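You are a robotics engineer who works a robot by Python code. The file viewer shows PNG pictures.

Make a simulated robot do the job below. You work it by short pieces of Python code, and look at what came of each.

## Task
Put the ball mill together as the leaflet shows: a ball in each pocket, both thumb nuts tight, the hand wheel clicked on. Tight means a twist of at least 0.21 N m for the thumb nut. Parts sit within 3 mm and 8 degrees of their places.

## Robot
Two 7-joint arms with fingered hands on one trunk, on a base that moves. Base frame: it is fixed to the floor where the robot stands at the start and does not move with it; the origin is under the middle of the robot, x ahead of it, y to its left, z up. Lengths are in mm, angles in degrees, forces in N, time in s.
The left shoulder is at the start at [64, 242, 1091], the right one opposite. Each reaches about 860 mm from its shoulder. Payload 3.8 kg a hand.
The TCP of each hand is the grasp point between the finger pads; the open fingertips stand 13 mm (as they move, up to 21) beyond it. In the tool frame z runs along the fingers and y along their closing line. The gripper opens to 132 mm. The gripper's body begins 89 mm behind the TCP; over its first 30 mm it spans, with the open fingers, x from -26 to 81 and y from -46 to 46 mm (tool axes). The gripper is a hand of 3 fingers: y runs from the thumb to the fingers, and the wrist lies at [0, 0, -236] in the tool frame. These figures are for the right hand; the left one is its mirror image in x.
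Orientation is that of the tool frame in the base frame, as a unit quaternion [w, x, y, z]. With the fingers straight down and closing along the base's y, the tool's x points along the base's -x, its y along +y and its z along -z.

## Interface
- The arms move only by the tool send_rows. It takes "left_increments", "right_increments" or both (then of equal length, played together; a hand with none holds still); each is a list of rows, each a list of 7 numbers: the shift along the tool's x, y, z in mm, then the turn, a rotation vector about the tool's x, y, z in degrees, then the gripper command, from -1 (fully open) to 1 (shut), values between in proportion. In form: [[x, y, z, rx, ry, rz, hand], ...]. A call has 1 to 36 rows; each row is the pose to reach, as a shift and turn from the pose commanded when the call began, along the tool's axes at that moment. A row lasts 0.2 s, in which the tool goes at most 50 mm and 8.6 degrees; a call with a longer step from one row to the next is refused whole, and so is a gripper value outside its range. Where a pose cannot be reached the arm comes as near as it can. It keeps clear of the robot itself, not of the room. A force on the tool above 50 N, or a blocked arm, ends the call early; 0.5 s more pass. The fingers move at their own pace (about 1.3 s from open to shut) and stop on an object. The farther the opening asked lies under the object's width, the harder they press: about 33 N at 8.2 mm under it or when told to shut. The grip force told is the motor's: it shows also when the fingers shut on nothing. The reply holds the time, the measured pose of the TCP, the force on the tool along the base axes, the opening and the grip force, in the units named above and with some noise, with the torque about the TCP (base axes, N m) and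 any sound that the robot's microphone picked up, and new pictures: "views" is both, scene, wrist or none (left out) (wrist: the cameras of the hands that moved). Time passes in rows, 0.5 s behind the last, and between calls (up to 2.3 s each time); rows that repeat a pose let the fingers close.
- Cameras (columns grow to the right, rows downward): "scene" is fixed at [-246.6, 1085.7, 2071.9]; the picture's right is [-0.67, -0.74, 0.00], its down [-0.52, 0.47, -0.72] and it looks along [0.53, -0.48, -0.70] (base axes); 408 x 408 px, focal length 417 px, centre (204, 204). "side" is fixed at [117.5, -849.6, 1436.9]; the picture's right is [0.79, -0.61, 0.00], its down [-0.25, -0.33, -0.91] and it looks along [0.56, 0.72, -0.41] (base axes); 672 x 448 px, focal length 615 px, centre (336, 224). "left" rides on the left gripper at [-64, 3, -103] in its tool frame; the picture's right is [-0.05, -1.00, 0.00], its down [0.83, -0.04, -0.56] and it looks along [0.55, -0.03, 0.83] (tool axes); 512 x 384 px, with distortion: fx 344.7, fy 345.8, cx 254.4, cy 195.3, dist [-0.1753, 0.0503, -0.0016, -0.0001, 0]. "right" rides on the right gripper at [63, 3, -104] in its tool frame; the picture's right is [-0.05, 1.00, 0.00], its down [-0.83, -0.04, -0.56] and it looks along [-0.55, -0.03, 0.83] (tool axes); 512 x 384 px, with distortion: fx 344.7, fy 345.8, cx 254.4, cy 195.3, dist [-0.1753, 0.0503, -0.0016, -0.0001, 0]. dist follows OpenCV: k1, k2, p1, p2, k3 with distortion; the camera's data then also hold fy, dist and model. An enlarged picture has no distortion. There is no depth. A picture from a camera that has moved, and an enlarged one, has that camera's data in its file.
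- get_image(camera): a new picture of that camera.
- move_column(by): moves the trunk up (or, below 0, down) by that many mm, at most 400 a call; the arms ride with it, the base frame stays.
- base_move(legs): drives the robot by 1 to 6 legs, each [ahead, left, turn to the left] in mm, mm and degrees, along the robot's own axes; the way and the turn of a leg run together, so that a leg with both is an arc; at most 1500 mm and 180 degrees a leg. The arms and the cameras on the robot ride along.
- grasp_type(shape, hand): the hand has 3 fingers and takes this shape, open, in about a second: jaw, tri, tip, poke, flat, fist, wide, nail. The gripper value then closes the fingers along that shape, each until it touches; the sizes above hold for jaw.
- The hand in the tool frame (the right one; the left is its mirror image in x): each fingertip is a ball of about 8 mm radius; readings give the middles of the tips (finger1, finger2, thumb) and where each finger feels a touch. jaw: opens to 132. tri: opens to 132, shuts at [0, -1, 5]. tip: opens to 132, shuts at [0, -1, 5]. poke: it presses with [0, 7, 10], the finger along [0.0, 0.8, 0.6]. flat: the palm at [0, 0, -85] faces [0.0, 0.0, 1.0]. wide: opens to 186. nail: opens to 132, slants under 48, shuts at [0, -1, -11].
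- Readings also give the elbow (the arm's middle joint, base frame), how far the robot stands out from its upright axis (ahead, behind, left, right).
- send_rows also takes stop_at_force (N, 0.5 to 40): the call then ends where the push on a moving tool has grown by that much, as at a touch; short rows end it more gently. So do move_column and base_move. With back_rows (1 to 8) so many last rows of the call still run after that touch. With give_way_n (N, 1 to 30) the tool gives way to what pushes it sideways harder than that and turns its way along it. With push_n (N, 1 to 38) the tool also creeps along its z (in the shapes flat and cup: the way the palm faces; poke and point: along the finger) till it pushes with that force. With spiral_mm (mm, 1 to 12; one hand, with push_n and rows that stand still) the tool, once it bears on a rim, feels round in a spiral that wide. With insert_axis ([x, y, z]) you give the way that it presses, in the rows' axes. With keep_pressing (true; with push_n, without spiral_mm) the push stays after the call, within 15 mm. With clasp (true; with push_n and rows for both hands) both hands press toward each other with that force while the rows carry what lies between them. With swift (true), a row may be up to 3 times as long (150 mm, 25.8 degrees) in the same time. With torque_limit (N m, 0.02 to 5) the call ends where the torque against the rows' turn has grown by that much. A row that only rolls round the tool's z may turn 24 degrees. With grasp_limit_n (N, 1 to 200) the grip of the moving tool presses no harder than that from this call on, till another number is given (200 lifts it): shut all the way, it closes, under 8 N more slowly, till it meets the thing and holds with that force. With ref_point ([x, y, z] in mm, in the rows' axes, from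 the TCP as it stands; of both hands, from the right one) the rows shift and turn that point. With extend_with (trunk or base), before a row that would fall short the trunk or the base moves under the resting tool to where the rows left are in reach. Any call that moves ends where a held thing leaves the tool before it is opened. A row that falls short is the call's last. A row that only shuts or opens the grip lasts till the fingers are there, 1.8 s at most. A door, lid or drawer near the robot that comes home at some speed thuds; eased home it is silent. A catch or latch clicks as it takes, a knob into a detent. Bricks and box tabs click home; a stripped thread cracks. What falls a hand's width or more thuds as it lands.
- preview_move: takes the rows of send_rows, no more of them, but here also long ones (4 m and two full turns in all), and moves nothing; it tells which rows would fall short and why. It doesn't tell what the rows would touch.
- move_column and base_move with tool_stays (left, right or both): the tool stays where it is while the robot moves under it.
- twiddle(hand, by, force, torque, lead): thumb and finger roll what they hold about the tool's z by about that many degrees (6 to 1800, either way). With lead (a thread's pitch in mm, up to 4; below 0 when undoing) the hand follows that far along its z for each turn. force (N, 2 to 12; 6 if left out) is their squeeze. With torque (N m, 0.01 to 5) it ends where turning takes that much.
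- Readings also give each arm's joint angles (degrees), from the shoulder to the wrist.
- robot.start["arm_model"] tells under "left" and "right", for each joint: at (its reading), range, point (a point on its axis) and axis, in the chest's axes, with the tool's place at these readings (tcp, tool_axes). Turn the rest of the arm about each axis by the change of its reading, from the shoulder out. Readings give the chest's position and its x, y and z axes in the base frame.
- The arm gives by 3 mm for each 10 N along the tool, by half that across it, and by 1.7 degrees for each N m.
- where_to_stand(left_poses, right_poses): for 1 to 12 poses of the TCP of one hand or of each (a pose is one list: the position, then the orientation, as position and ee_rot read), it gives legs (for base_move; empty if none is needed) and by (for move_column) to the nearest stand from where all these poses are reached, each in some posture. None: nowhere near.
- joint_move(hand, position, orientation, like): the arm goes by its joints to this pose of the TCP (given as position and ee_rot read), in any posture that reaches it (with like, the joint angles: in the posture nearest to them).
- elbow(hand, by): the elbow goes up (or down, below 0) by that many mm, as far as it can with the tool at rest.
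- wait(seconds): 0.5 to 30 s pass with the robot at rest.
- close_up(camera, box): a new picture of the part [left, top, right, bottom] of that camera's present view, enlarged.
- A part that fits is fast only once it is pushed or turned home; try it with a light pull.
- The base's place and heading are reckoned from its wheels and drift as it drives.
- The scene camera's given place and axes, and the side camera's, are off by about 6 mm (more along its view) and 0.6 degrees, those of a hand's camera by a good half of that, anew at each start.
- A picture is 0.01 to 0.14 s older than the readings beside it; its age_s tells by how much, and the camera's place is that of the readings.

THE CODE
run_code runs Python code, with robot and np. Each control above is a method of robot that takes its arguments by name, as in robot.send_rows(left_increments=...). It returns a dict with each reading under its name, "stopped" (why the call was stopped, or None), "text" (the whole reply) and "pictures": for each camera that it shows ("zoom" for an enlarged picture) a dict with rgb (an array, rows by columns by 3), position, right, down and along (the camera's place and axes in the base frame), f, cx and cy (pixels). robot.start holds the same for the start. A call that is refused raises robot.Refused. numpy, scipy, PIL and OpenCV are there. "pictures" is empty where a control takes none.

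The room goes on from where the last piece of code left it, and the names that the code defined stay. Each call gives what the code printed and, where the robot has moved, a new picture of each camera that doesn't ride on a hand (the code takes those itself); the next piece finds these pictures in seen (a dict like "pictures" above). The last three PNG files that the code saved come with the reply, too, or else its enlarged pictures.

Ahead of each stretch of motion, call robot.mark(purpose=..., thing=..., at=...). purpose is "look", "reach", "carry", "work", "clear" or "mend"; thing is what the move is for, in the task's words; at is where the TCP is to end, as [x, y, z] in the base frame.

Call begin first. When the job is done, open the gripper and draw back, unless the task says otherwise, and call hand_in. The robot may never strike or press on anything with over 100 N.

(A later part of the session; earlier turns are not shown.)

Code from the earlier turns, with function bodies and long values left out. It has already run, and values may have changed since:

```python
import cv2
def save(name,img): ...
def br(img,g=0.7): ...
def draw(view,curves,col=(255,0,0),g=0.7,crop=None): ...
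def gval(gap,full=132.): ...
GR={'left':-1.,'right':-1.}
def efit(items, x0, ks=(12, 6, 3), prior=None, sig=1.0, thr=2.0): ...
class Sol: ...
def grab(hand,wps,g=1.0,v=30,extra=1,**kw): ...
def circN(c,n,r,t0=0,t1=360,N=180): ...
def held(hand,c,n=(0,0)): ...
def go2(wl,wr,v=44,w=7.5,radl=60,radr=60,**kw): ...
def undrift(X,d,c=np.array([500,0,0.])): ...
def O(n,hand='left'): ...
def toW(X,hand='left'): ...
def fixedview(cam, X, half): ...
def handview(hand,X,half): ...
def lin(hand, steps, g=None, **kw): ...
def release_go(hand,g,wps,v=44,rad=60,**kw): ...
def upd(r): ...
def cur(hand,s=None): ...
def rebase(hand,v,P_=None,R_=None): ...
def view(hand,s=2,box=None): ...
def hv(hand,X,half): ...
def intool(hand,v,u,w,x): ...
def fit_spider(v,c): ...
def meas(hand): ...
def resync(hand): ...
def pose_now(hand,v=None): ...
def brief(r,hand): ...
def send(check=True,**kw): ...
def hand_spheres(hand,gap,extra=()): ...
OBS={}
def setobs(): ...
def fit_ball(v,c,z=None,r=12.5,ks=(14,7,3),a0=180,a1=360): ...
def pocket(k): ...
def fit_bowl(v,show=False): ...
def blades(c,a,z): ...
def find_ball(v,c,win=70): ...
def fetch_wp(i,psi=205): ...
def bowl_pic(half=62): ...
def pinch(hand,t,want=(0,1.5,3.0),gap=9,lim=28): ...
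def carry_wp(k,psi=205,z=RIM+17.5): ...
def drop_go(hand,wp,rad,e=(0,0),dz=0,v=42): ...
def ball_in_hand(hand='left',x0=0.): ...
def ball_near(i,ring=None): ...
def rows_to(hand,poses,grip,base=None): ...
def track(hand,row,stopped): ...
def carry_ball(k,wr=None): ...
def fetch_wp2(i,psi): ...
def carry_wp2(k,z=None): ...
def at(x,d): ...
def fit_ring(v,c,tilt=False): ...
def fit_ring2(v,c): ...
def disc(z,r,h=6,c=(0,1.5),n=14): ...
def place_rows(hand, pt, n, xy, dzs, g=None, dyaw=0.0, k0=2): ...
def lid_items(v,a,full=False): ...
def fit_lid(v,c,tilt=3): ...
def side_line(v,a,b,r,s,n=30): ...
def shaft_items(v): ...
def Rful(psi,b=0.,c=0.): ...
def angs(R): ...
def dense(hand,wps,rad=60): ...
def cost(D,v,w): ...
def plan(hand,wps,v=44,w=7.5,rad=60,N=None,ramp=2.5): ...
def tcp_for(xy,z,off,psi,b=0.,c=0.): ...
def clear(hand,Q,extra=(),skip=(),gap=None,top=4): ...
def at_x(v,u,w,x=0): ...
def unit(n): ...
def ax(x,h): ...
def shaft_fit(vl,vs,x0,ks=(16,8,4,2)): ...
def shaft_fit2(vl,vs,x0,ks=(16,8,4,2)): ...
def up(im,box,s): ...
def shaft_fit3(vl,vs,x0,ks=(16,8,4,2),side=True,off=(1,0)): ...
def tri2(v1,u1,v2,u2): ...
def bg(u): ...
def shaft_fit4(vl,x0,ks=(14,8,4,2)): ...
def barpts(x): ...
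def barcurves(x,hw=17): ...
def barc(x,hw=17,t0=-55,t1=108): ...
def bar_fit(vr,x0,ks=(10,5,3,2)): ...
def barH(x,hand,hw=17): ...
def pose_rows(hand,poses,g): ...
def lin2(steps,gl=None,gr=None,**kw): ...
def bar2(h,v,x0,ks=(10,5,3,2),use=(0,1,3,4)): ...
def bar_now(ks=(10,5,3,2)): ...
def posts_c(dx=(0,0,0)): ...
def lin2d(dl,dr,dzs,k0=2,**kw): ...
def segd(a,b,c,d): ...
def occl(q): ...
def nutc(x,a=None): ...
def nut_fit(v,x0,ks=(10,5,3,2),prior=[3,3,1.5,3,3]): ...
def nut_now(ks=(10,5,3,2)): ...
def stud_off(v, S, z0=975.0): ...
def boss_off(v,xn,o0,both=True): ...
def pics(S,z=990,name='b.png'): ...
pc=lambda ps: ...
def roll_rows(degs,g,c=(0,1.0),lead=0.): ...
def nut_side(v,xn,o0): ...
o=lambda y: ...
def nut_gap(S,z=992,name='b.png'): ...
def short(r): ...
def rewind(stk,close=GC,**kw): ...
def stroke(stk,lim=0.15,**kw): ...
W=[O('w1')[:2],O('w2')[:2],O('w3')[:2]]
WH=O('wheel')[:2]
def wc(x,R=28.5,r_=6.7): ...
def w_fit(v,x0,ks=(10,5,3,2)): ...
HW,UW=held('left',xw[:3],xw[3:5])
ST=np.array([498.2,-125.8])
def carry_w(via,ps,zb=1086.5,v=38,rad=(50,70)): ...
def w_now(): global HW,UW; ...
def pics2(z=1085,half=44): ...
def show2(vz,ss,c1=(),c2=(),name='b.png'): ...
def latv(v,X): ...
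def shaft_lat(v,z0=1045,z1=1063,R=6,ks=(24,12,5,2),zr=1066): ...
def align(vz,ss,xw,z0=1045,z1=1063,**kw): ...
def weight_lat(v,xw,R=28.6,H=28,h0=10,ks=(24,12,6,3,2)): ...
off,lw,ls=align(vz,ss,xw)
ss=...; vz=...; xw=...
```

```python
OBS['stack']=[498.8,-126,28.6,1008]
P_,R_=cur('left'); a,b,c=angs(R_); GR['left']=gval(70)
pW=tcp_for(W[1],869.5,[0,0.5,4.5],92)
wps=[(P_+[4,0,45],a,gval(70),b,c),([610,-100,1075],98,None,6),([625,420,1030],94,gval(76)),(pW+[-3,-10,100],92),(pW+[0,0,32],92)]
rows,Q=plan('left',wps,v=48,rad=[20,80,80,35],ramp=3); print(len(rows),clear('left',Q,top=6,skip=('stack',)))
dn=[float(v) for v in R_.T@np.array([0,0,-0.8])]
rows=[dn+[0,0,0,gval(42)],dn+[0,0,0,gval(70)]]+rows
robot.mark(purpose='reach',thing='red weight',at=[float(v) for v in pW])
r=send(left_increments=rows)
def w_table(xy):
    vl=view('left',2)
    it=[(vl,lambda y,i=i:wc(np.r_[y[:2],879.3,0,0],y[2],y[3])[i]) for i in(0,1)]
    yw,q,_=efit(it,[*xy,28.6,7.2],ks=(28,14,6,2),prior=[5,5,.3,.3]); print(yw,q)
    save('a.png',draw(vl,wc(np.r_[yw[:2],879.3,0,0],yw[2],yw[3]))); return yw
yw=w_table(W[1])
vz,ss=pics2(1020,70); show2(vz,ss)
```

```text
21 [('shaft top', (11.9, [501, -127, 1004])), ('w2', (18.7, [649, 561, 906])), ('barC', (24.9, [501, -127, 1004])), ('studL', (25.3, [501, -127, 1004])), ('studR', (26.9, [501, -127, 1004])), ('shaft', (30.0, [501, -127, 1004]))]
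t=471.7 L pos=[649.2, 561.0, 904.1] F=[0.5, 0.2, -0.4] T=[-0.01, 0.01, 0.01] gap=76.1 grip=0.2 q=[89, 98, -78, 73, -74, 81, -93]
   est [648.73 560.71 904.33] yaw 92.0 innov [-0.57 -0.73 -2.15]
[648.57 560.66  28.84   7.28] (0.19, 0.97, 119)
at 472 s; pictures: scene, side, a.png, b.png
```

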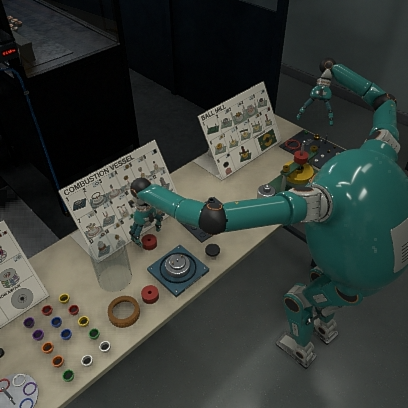

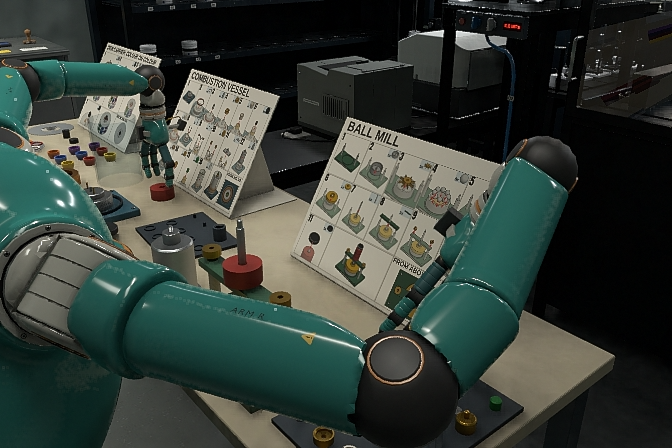

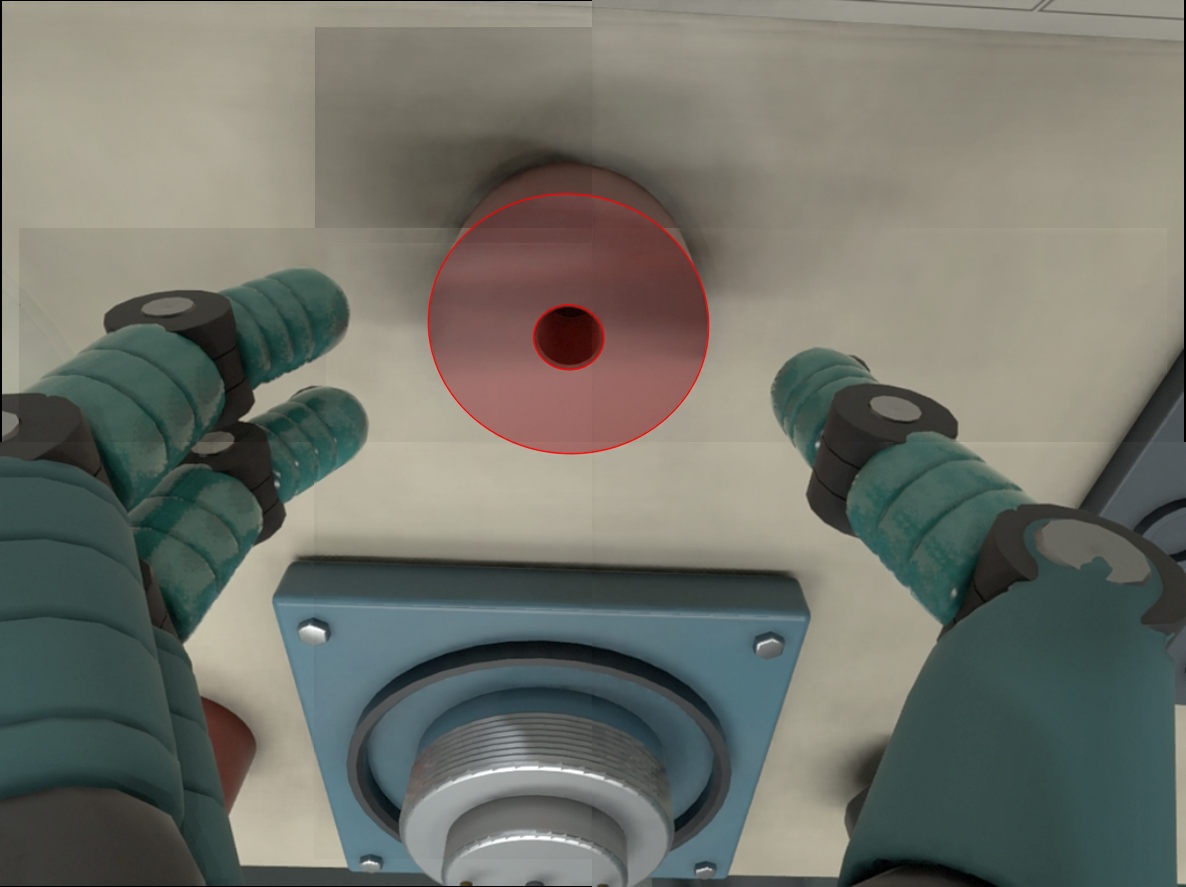

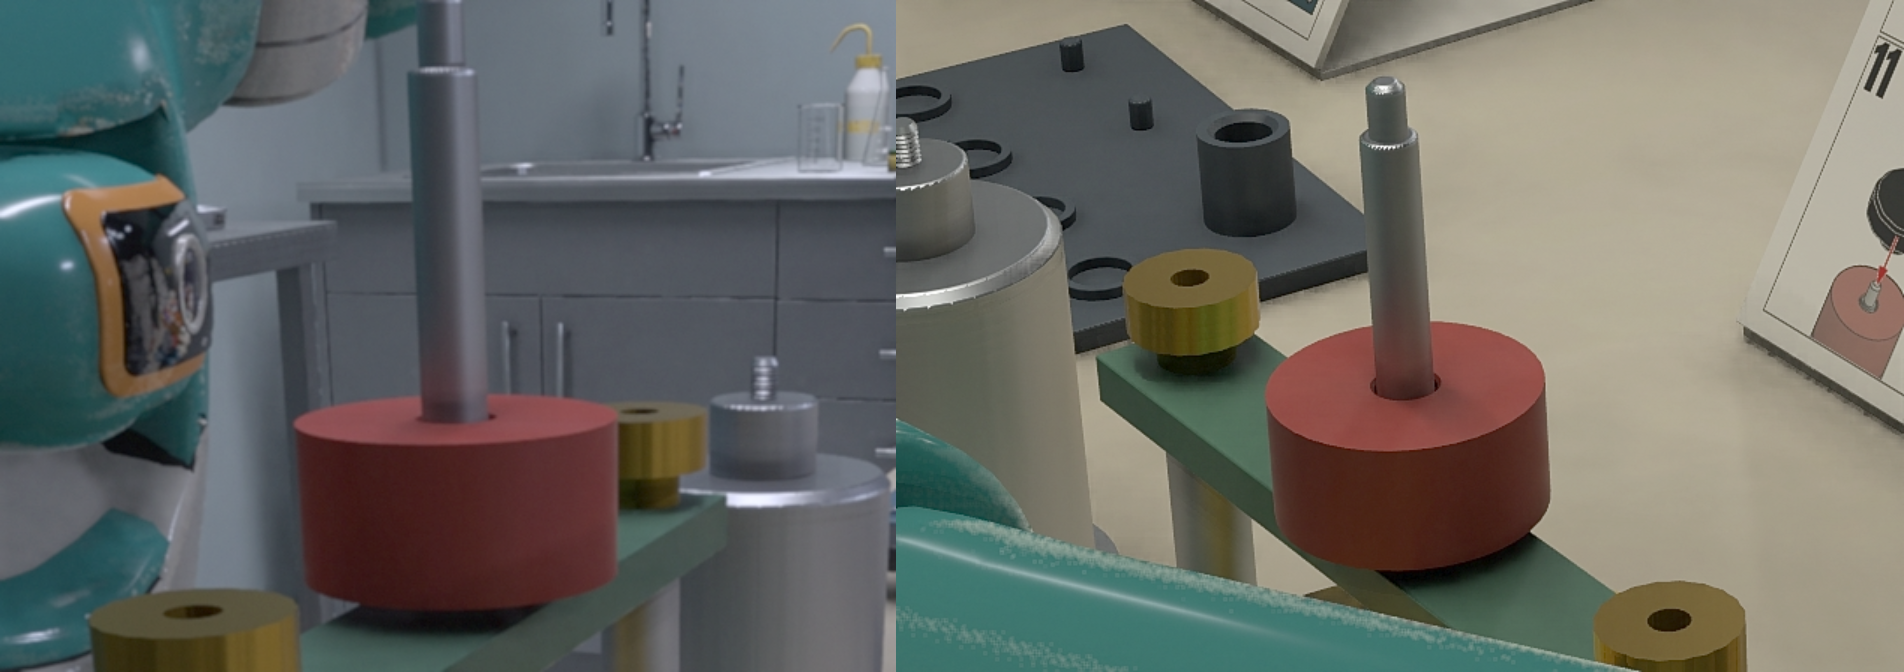

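```python
def grip_w(yw,ps,b=0.):
    global HW,UW
    pW=tcp_for(yw[:2],869.5,[0,0.5,4.5],ps,b)
    rows,Q=plan('left',[(pW+[0,0,18],ps,None,b),(pW,ps,None,b)],v=10,rad=8); rows+=[rows[-1][:6]+[gval(42)]]*2
    robot.mark(purpose='reach',thing='red weight',at=[float(v) for v in pW])
    r=send(left_increments=rows)
    v=view('left',2); x,q,cs=w_fit(v,[*yw[:2],879.3,0,0]); HW,UW=held('left',x[:3],x[3:5]); print(x,q,HW,UW); save('a.png',draw(v,cs))
    tc=r.get('left_touch')
    return tc is not None and all(t is not None for t in tc) and np.linalg.norm(HW-[0,1,-5])<4 and r['left_grasp_force']>20
ok=grip_w(yw,92); print(ok)
if ok:
    del OBS['w2']; P_=cur('left')[0]
    rows,pH=carry_w([(P_+[-8,0,100],92),([560,300,1080],96)],100,v=44)
    robot.mark(purpose='carry',thing='red weight',at=[float(v) for v in pH])
    r=send(left_increments=rows)
    vl,xw,cs=w_now(); save('a.png',draw(vl,cs))
    vz,ss=pics2(); off,lw,ls=align(vz,ss,xw)
```

```text
t=475.1 L pos=[648.8, 561.5, 875.1] F=[0.6, 0.2, -2.3] Fm=[0.1, -0.66, -0.11] T=[0.0, 0.01, -0.01] gap=49.0 grip=28.2 touch=[[-9.9, 25.9, 4.5], [10.8, 28.9, 5.3], [0.8, -26.9, 2.8]] q=[86, 97, -78, 73, -74, 77, -93]
   est [648.95 560.8  874.42] yaw 92.0 innov [0.75 1.35 0.87]
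[646.91 561.89 879.7    0.45   0.26] (0.27, 0.93, 139) [ 1.98  1.16 -5.28] [ -0.56   0.29 -57.3 ]
True
23 [('shaft top', (8.5, [500, -127, 1109])), ('firing base', (32.6, [648, 561, 892])), ('leaf1', (34.3, [649, 561, 874])), ('glass', (61.3, [645, 561, 923])), ('stack', (78.3, [500, -127, 1109]))]
every row is in reach
t=480.2 L pos=[501.9, -127.8, 1113.8] F=[-0.7, 0.4, -4.9] T=[-0.01, -0.01, 0.0] gap=48.0 grip=24.7 touch=[[-9.3, 25.4, 5.2], [11.1, 27.9, 4.7], [0.7, -27.1, 4.2]] q=[141, 29, -69, 94, -59, 97, 20]
   est [ 501.45 -127.05 1113.1 ] yaw 99.9 innov [ 1.05 -0.49  3.87]
weight [ 499.16 -126.42 1117.71   -0.14   -0.04] (0.23, 0.91, 139) [ 2.11  1.04 -4.63] [ -0.43   0.3  -57.3 ] bottom [ 499.23 -126.4  1089.71]
[0.3  0.13] (0.07, 1.0, 43) [0.39 0.   0.13 0.44] (0.08, 0.95, 43) [0.89 0.45 0.  ]
[ 0.32 -0.13] (0.09, 1.0, 48) [ 0.51 -0.73 -0.12  0.  ] (0.2, 0.96, 84) [ 0.89 -0.46  0.  ]
weight minus shaft [ 0.15 -0.1 ] lean weight [0.01 0.27] shaft [0.   0.29]
at 480 s; pictures: scene, side, a.png, b.png
```

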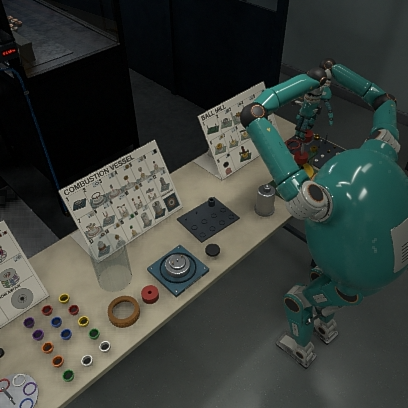

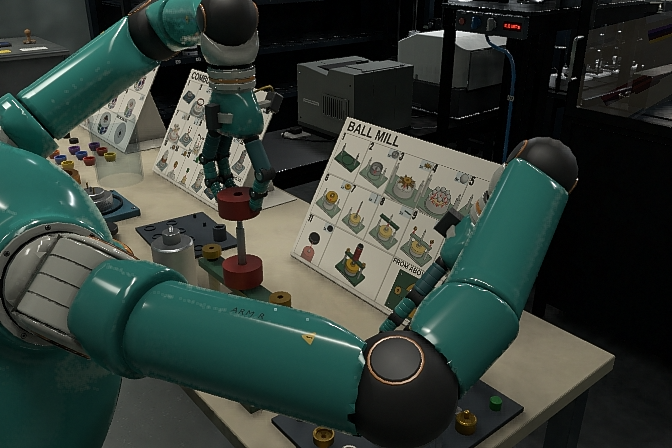

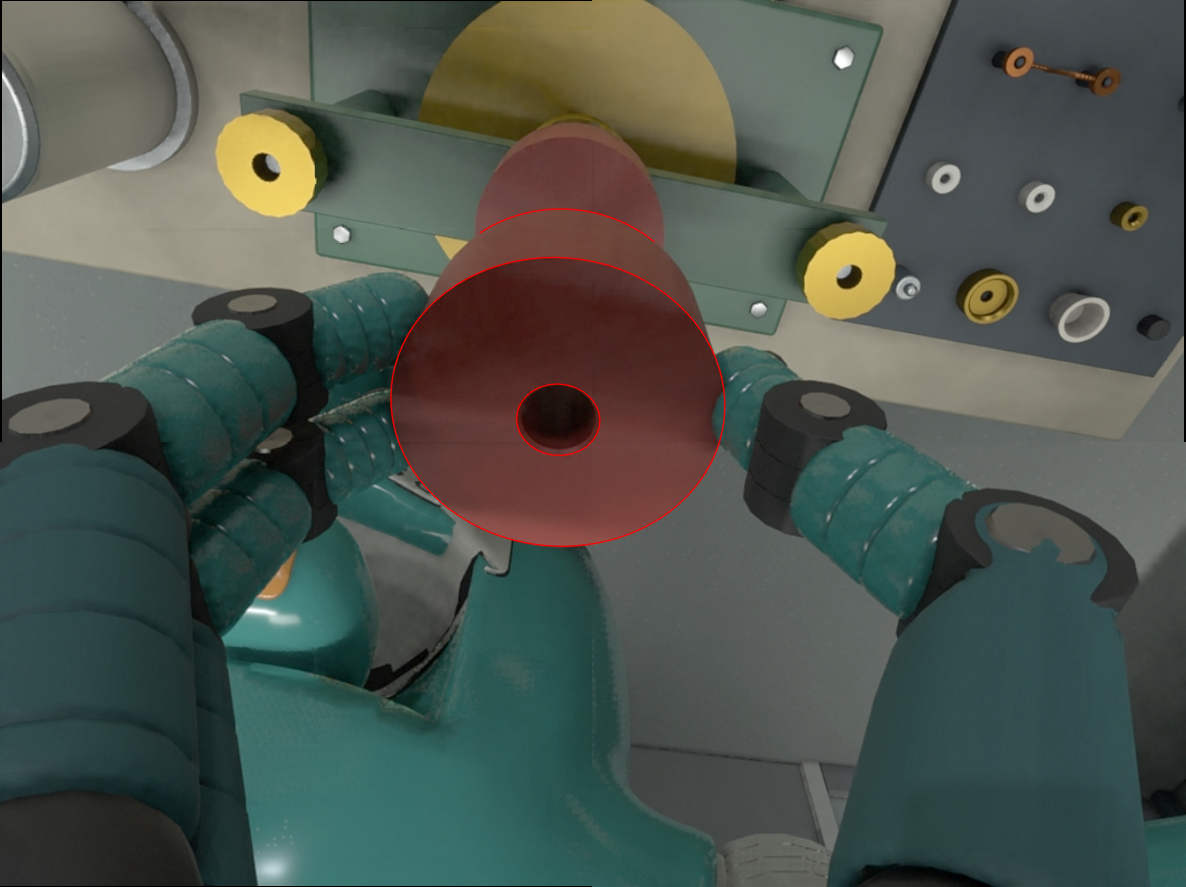

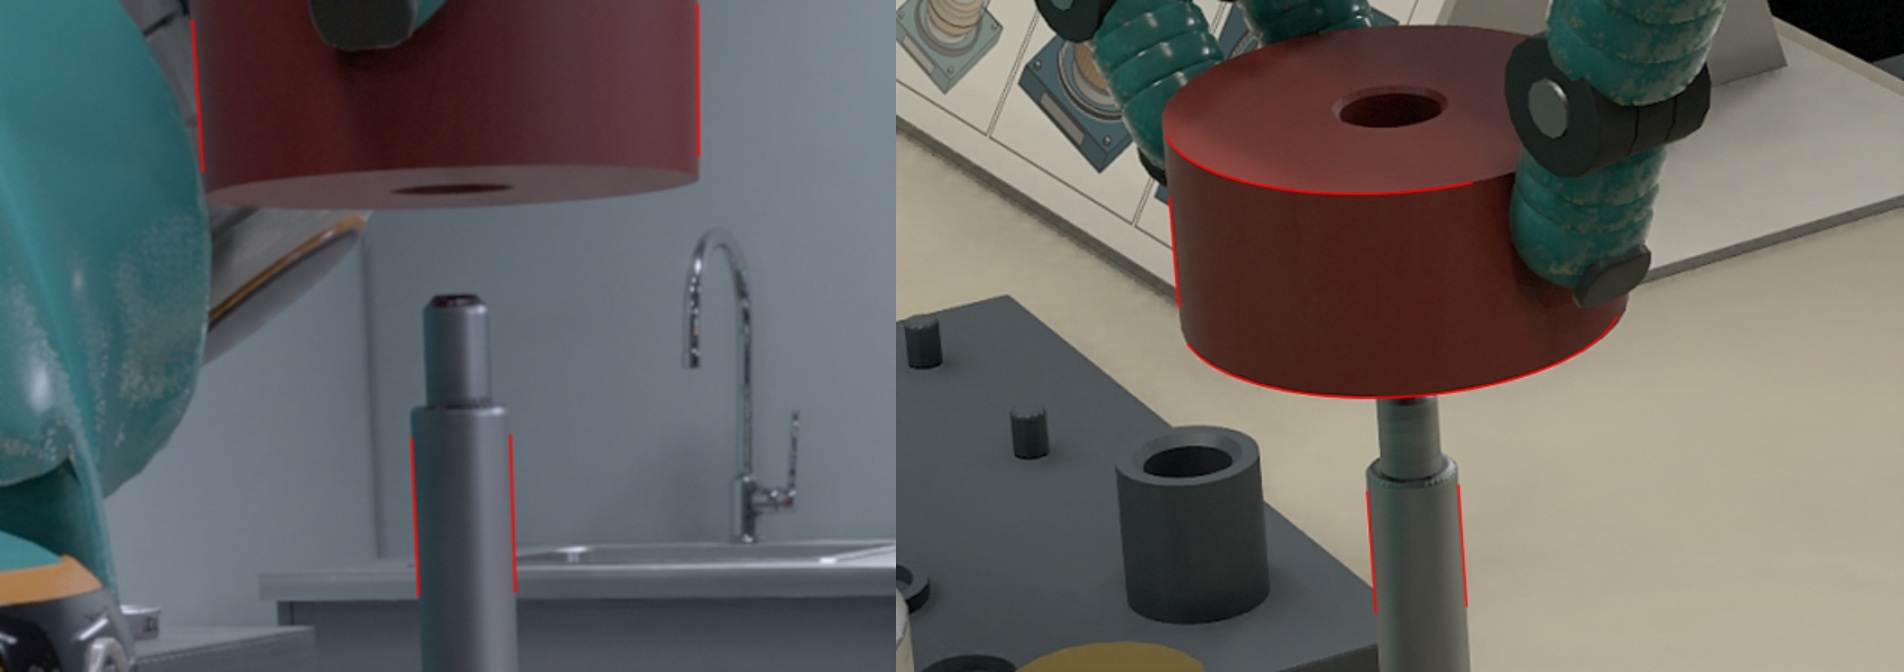

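```python
def lower_w(xw,off,lw,ls,zb):
    cb=ax(xw,28); n=(xw[3:5]+lw)/2-ls; D=cb[2]-zb
    k=int(np.ceil((D-4-9)/5)); dzs=[1.5,5]+list(np.linspace(9,D-4,k+1))+[D-1.5,D,D+1.3,D+2.6,D+3.9,D+5]
    rows=place_rows('left',cb,n,cb[:2]-off,dzs); P_=cur('left')[0]
    robot.mark(purpose='carry',thing='red weight',at=[float(P_[0]-off[0]),float(P_[1]-off[1]),float(P_[2]-D)])
    r=send(left_increments=rows,stop_at_force=7); print(r['stopped'],D,P_[2]-cur('left')[0][2]); return r
r=lower_w(xw,off,lw,ls,1008)
vl,xw,cs=w_now(); save('a.png',draw(vl,cs))
vz,ss=pics2(1030,66); show2(vz,ss)
P_,R_=cur('left'); a,b,c=angs(R_); g0=GR['left']; GR['left']=gval(70); OBS['stack'][3]=1036
pW=tcp_for(W[2],869.5,[0,0.5,4.5],180)
wps=[(P_+[2,0,62],a,gval(70),b,c),([535,60,1105],112),([485,520,1040],168,gval(76)),(pW+[0,-12,105],180),(pW+[0,0,32],180)]
rows,Q=plan('left',wps,v=48,rad=[25,80,80,35],ramp=3); print(len(rows),clear('left',Q,top=6,skip=('stack',))); GR['left']=g0
print(robot.preview_move(left_increments=rows)['text'].split('\n')[0])
```

```text
t=485.1 L stopped=stopped in row 22 (left hand): the force on the tool changed by as much as was asked; the  pos=[500.6, -126.3, 1032.1] F=[-0.4, -0.9, -3.9] T=[0.03, -0.01, -0.01] gap=48.3 grip=25.0 touch=[[-9.3, 26.2, 4.6], [10.8, 28.1, 5.5], [0.8, -26.8, 3.7]] q=[134, 28, -73, 103, -66, 89, 24]
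   est [ 501.1  -126.37 1032.17] yaw 100.0 innov [-0.23  0.51  5.79]
stopped in row 22 (left hand): the force on the tool changed by as much as was asked; the commanded pose now lies on the row's line, as far along as the tool got 81.71095291455526 80.92576990105454
weight [ 498.85 -125.88 1036.97   -0.5    -0.01] (0.28, 0.93, 119) [ 2.09  0.89 -4.81] [  0.03   0.25 -57.3 ] bottom [ 499.09 -125.87 1008.97]
23 [('shaft top', (11.7, [510, -85, 1096])), ('w3', (18.7, [460, 699, 906])), ('glass', (24.7, [460, 699, 906])), ('firing base', (37.7, [460, 699, 906])), ('studR', (39.9, [501, -126, 1032])), ('studL', (40.0, [501, -126, 1032]))]
every row is in reach
at 485 s; pictures: scene, side, a.png, b.png
```

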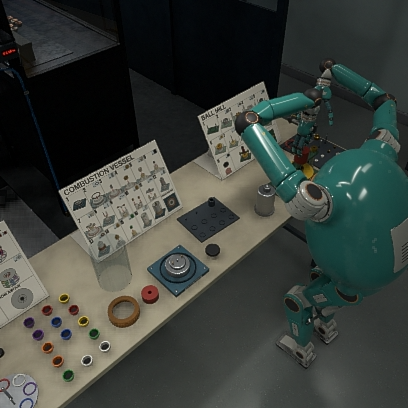

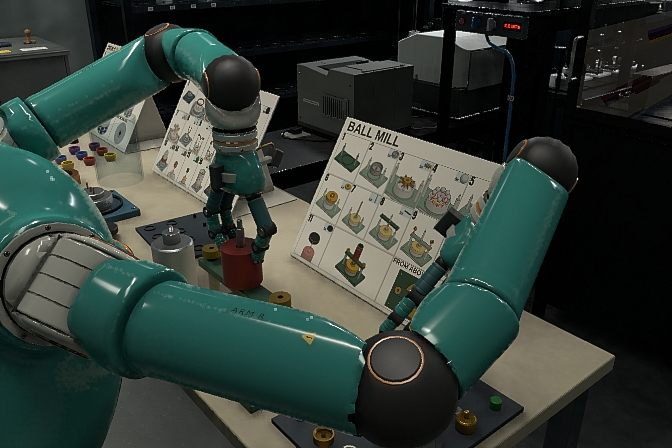

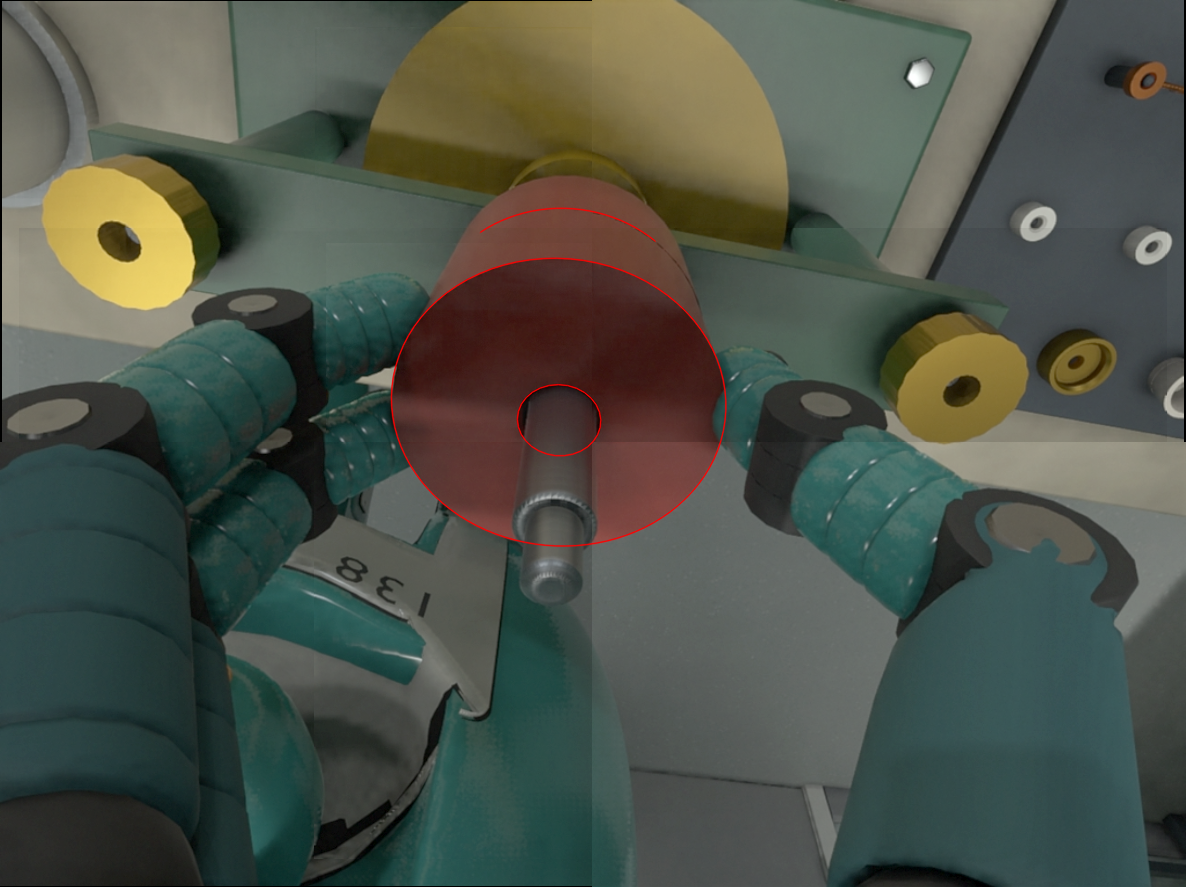

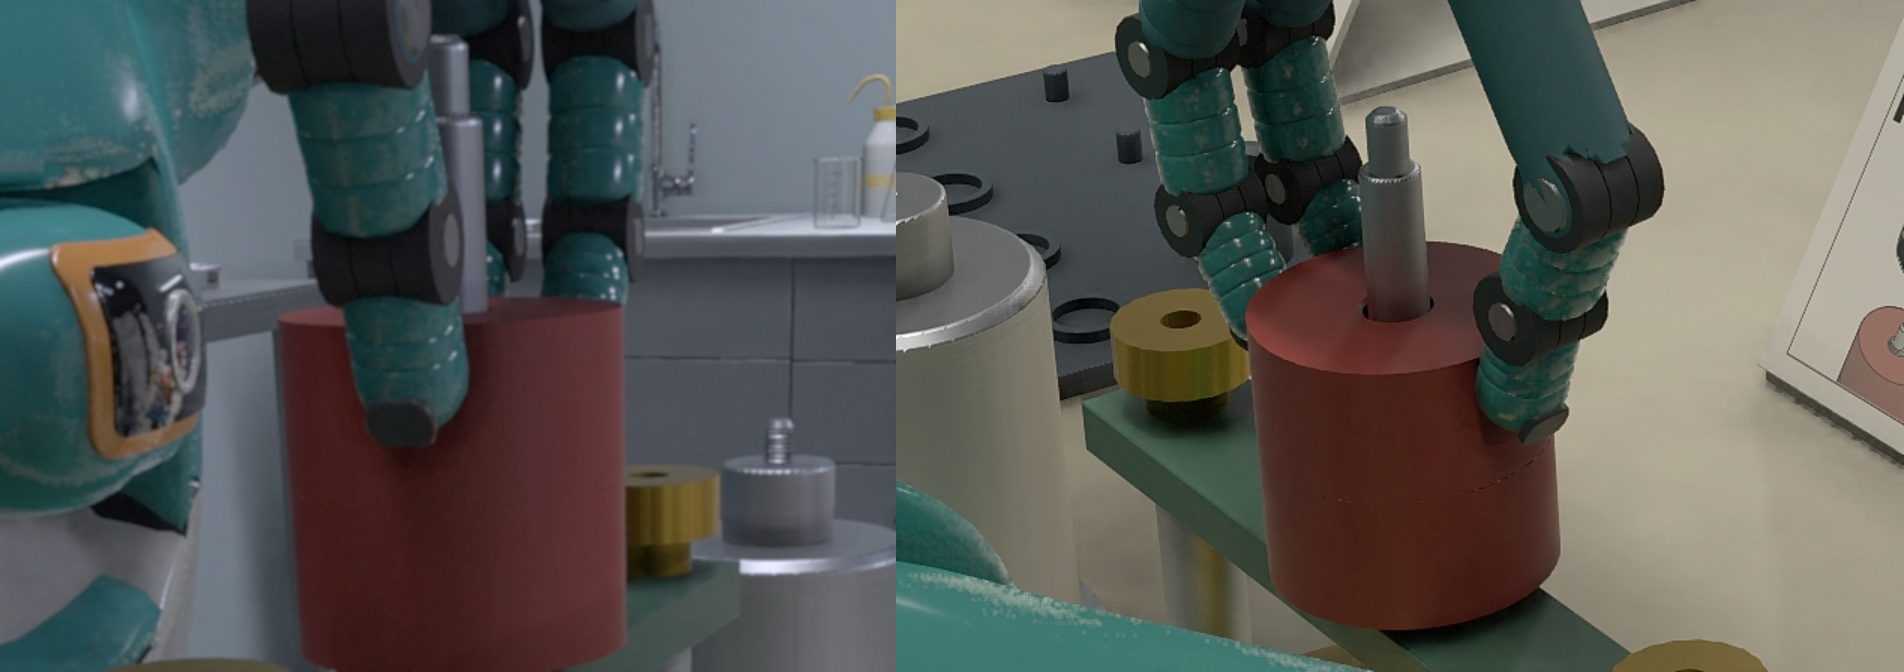

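```python
GR['left']=gval(70)
wps=[(P_+[6,0,78],a,gval(70),b,c),([535,60,1110],112),([480,520,1040],168,gval(74)),(pW+[0,-12,105],180),(pW+[0,0,32],180)]
rows,Q=plan('left',wps,v=48,rad=[25,80,80,35],ramp=3); print(len(rows),clear('left',Q,top=4,skip=('stack',)))
rows=[[0,0,0.4,0,0,0,gval(70)]]+rows
robot.mark(purpose='reach',thing='red weight',at=[float(v) for v in pW])
r=send(left_increments=rows)
yw=w_table(W[2])
vz,ss=pics2(1030,66); show2(vz,ss)
```

```text
24 [('w3', (18.1, [460, 699, 906])), ('shaft top', (22.2, [512, -91, 1108])), ('glass', (24.8, [460, 699, 906])), ('firing base', (37.4, [460, 699, 906]))]
t=491.8 L pos=[460.8, 700.8, 903.7] F=[0.1, 0.6, -0.5] T=[0.02, 0.01, 0.01] gap=73.0 grip=0.0 q=[102, 120, -108, 71, -64, 74, -34]
   est [460.85 700.09 902.41] yaw 180.0 innov [ 0.61  0.87 -3.59]
[458.97 698.64  28.74   7.27] (0.13, 0.98, 124)
at 492 s; pictures: scene, side, a.png, b.png
```

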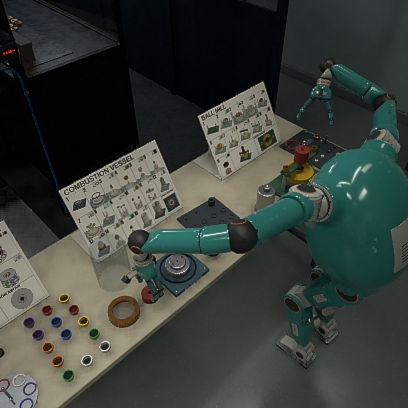

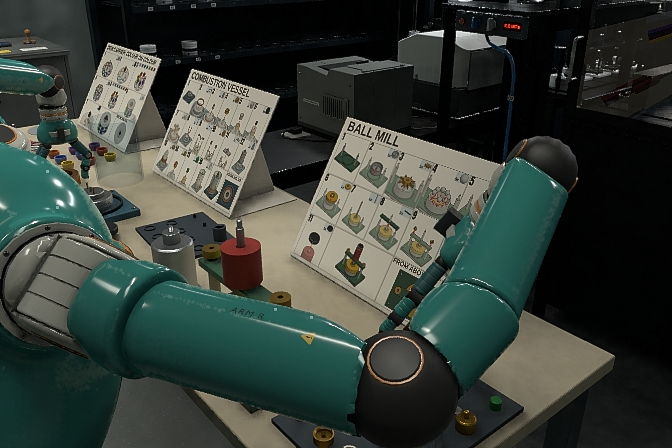

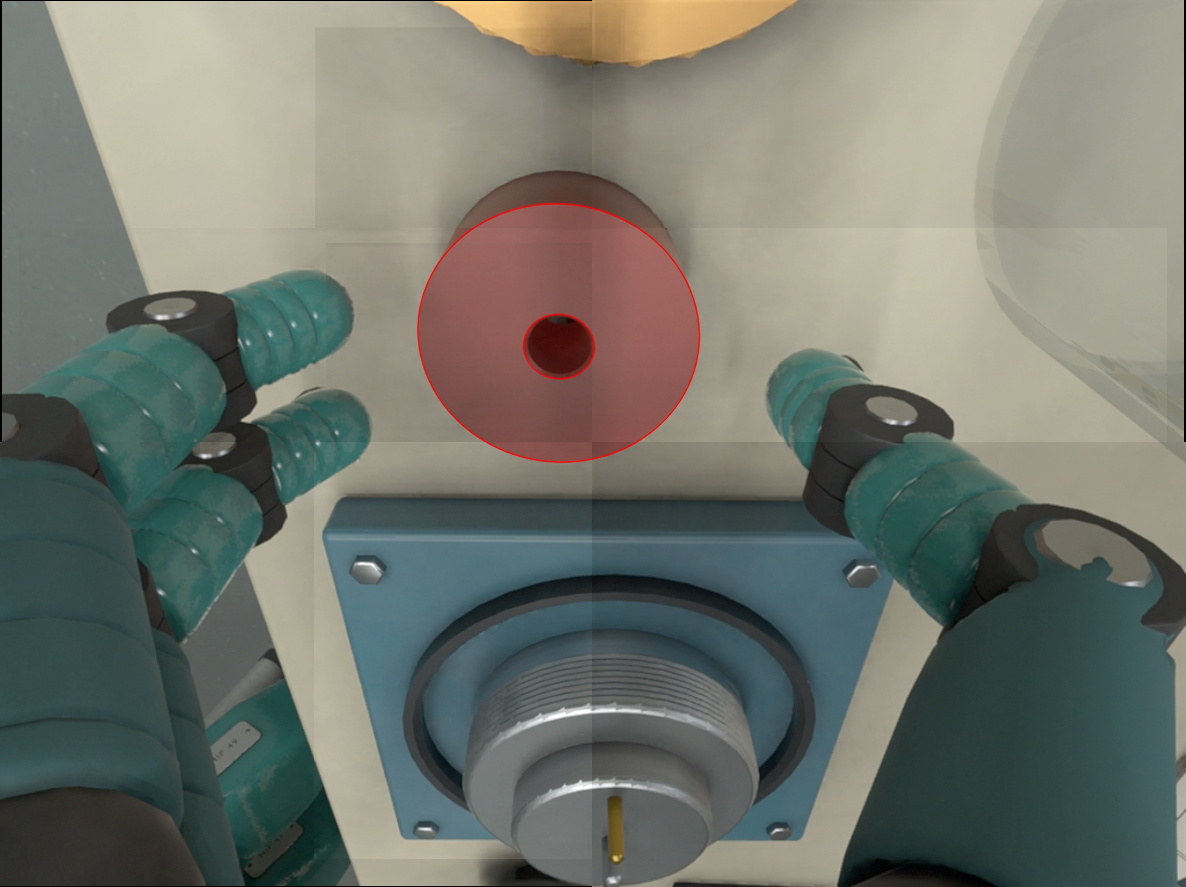

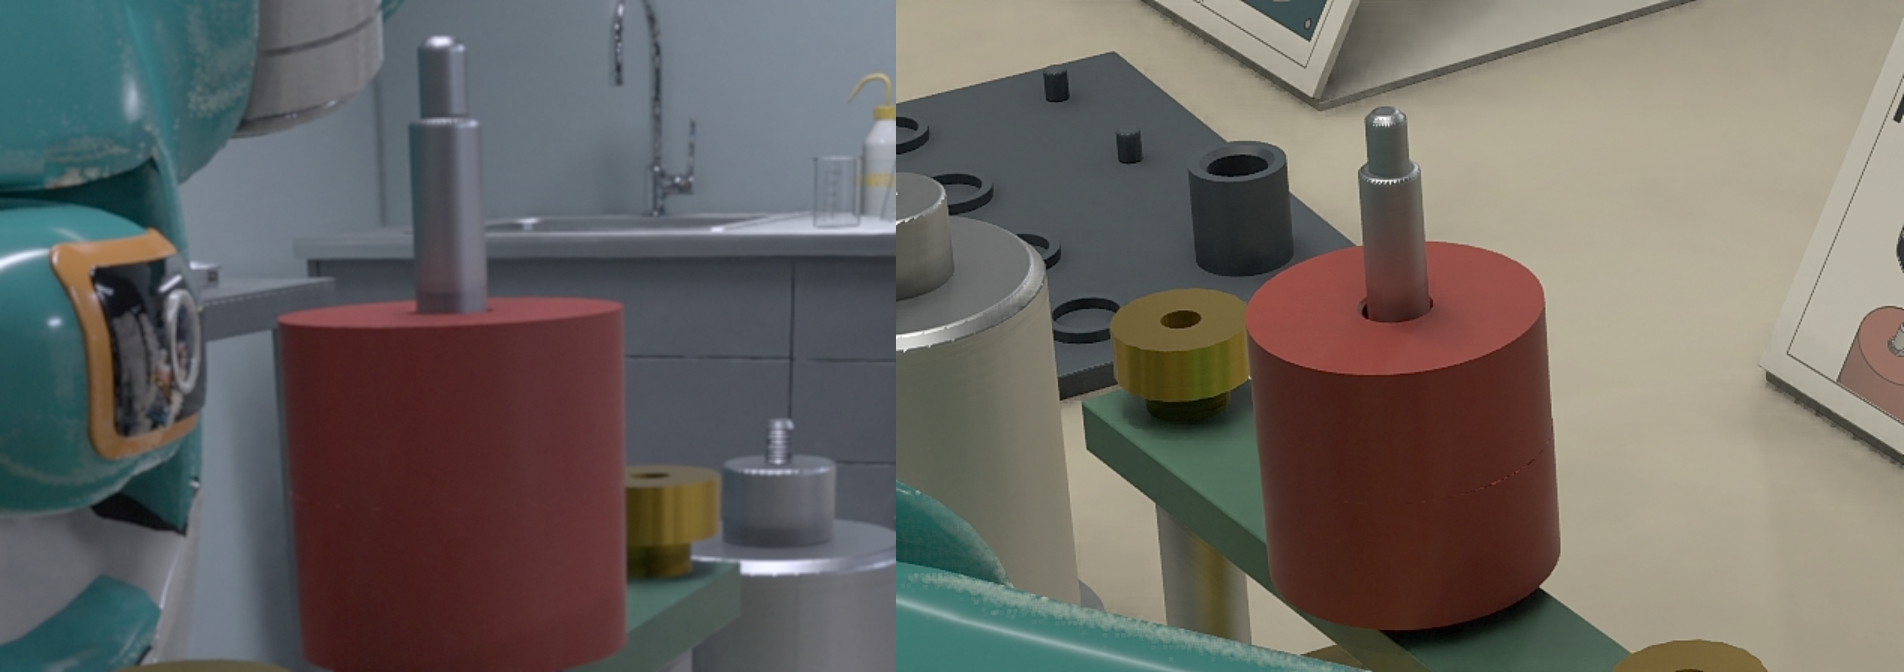

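```python
ok=grip_w(yw,180); print(ok)
if ok:
    del OBS['w3']; P_=cur('left')[0]
    rows,pH=carry_w([(P_+[0,-3,125],180),([505,380,1085],145)],100,v=46,zb=1085)
    robot.mark(purpose='carry',thing='red weight',at=[float(v) for v in pH])
    r=send(left_increments=rows)
    vl,xw,cs=w_now(); save('a.png',draw(vl,cs))
    vz,ss=pics2(); off,lw,ls=align(vz,ss,xw)
```

```text
t=494.6 L pos=[459.6, 697.2, 874.6] F=[-0.4, -0.4, -0.4] Fm=[0.25, 0.02, 0.1] T=[0.04, 0.06, 0.02] gap=48.8 grip=28.3 touch=[[-9.2, 28.1, 4.9], [8.5, 27.5, 4.5], [0.6, -27.2, 3.8]] q=[100, 119, -111, 72, -61, 69, -35]
   est [459.9  698.04 874.59] yaw 180.0 innov [ 0.81 -1.13  1.11]
[458.8  699.21 879.2    0.15   0.26] (0.21, 0.99, 145) [-1.17  1.1  -4.6 ] [ -0.27  -0.12 -57.3 ]
True
25 [('firing base', (6.3, [460, 698, 889])), ('shaft top', (7.0, [497, -127, 1108])), ('brown', (13.7, [460, 698, 875])), ('glass', (27.9, [460, 698, 875])), ('stack', (48.9, [497, -127, 1108]))]
every row is in reach
t=500.1 L pos=[495.9, -126.3, 1109.4] F=[-0.6, -0.1, -5.9] T=[-0.02, 0.01, 0.0] gap=48.3 grip=25.0 touch=[[-9.0, 27.6, 4.5], [8.9, 27.8, 5.5], [-0.3, -27.0, 4.3]] q=[140, 30, -68, 96, -60, 96, 21]
   est [ 495.77 -126.41 1109.05] yaw 100.0 innov [-1.86  0.86  0.82]
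weight [ 497.03 -125.46 1113.14    0.92    0.5 ] (0.21, 0.97, 138) [-1.42  0.71 -4.08] [ -1.22   0.18 -57.3 ] bottom [ 496.57 -125.7  1085.15]
[0.5  0.21] (0.11, 1.0, 41) [-1.76  0.    1.3   0.28] (0.05, 1.0, 44) [0.89 0.45 0.  ]
[0.04 0.03] (0.09, 1.0, 50) [-2.56  1.17  0.6   0.  ] (0.36, 0.77, 83) [ 0.89 -0.46  0.  ]
weight minus shaft [-2.73  0.39] lean weight [1.07 0.76] shaft [0.13 0.19]
at 500 s; pictures: scene, side, a.png, b.png
```

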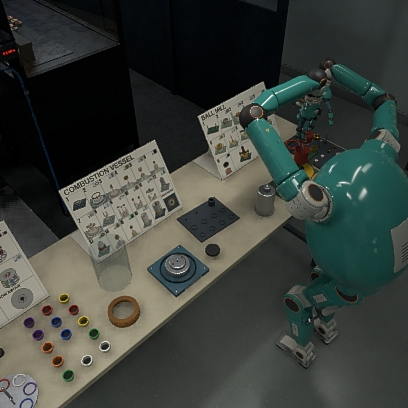

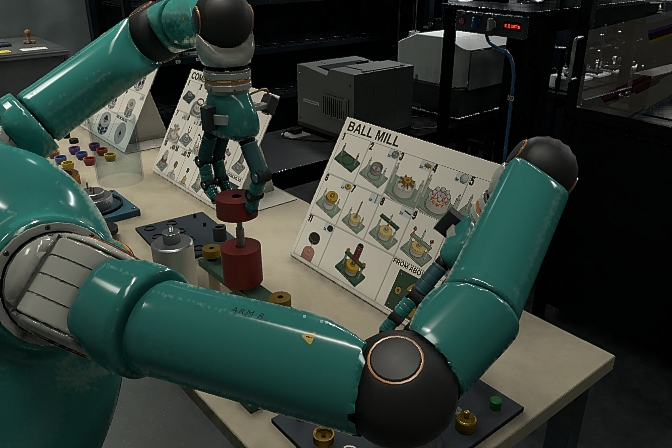

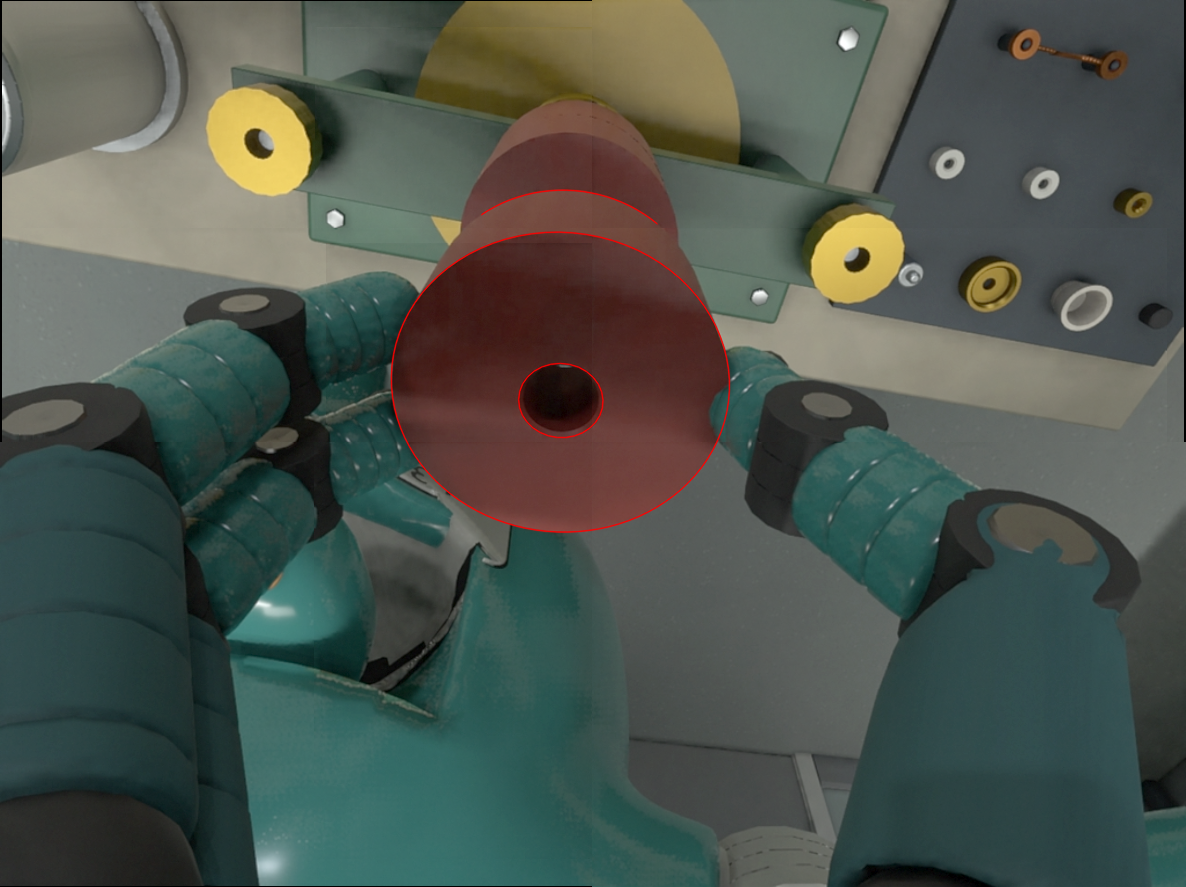

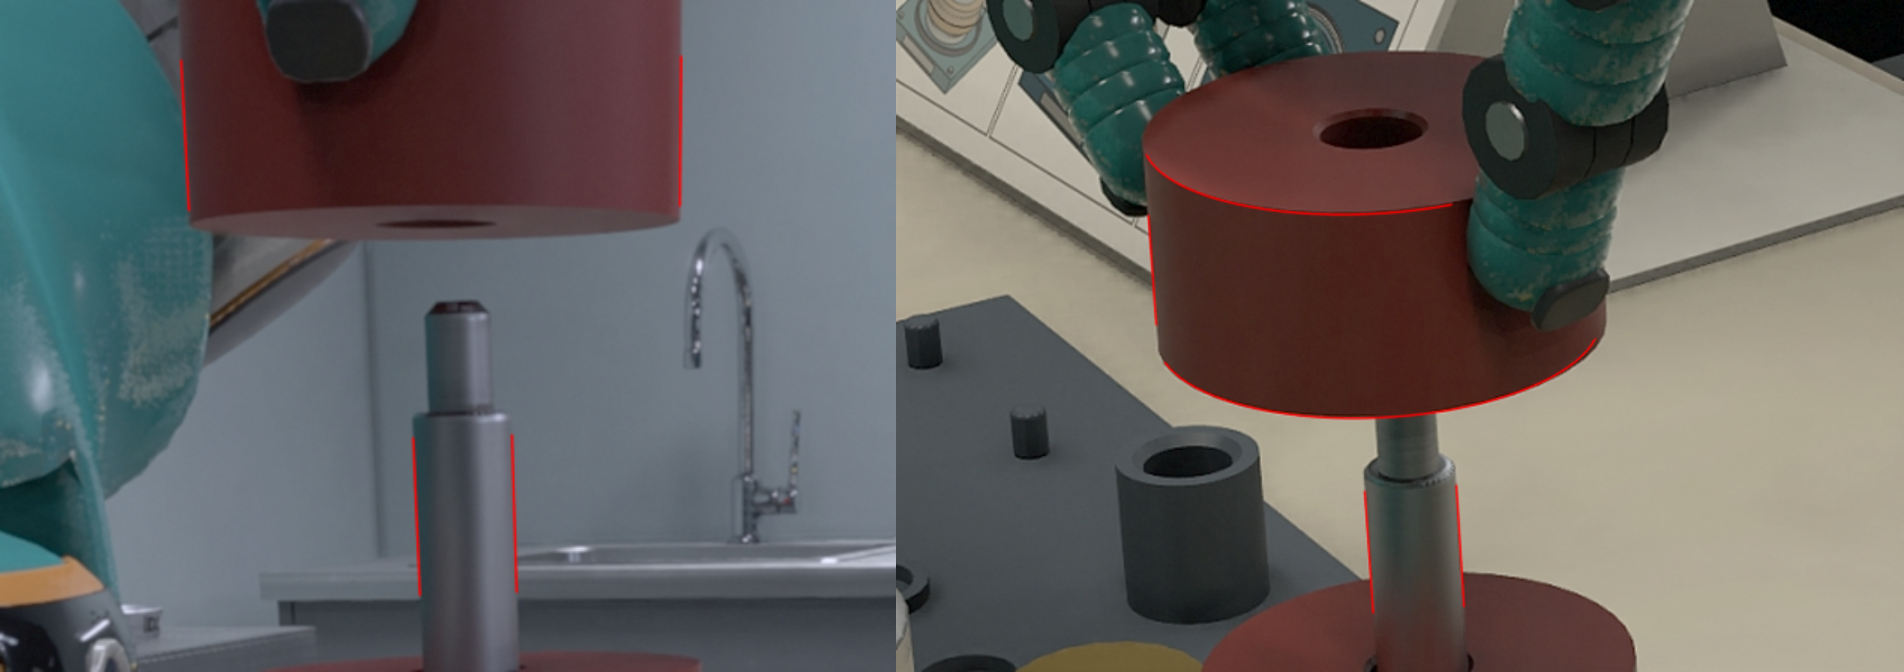

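```python
r=lower_w(xw,off,lw,ls,1036)
vl,xw,cs=w_now()
vz,ss=pics2(1050,60); show2(vz,ss)
v1=hv('right',[*WH,865],50); v2=fixedview('scene',[*WH,865],50)
save('a.png',np.hstack([cv2.resize(br(v1['rgb'],0.55)[::-1,::-1],(896,672)),cv2.resize(br(v2['rgb'],0.55),(672,672))]))
z=robot.close_up(camera='side',box=[292,215,382,290])['pictures']['zoom']['rgb']; save('c.png',cv2.resize(br(z,0.7),None,fx=1.7,fy=1.7))
```

```text
t=502.2 L stopped=stopped in row 8 (left hand): the force on the tool changed by as much as was asked; the c pos=[497.1, -129.3, 1089.1] F=[-0.5, 0.2, -5.3] T=[-0.02, 0.04, 0.01] gap=48.5 grip=25.4 touch=[[-9.3, 27.8, 5.4], [9.4, 28.6, 5.1], [0.1, -28.0, 3.2]] q=[139, 29, -69, 98, -62, 95, 22]
   est [ 497.33 -129.53 1088.73] yaw 100.0 innov [-0.81 -2.56 33.85]
stopped in row 8 (left hand): the force on the tool changed by as much as was asked; the commanded pose now lies on the row's line, as far along as the tool got 49.1456614837366 20.319415533457686
weight [ 498.5  -128.79 1092.94   -0.22   -0.09] (0.22, 0.93, 137) [-1.36  0.53 -4.18] [ -0.93   0.03 -57.29] bottom [ 498.61 -128.75 1064.94]
at 502 s; pictures: scene, side, b.png, a.png, c.png
```

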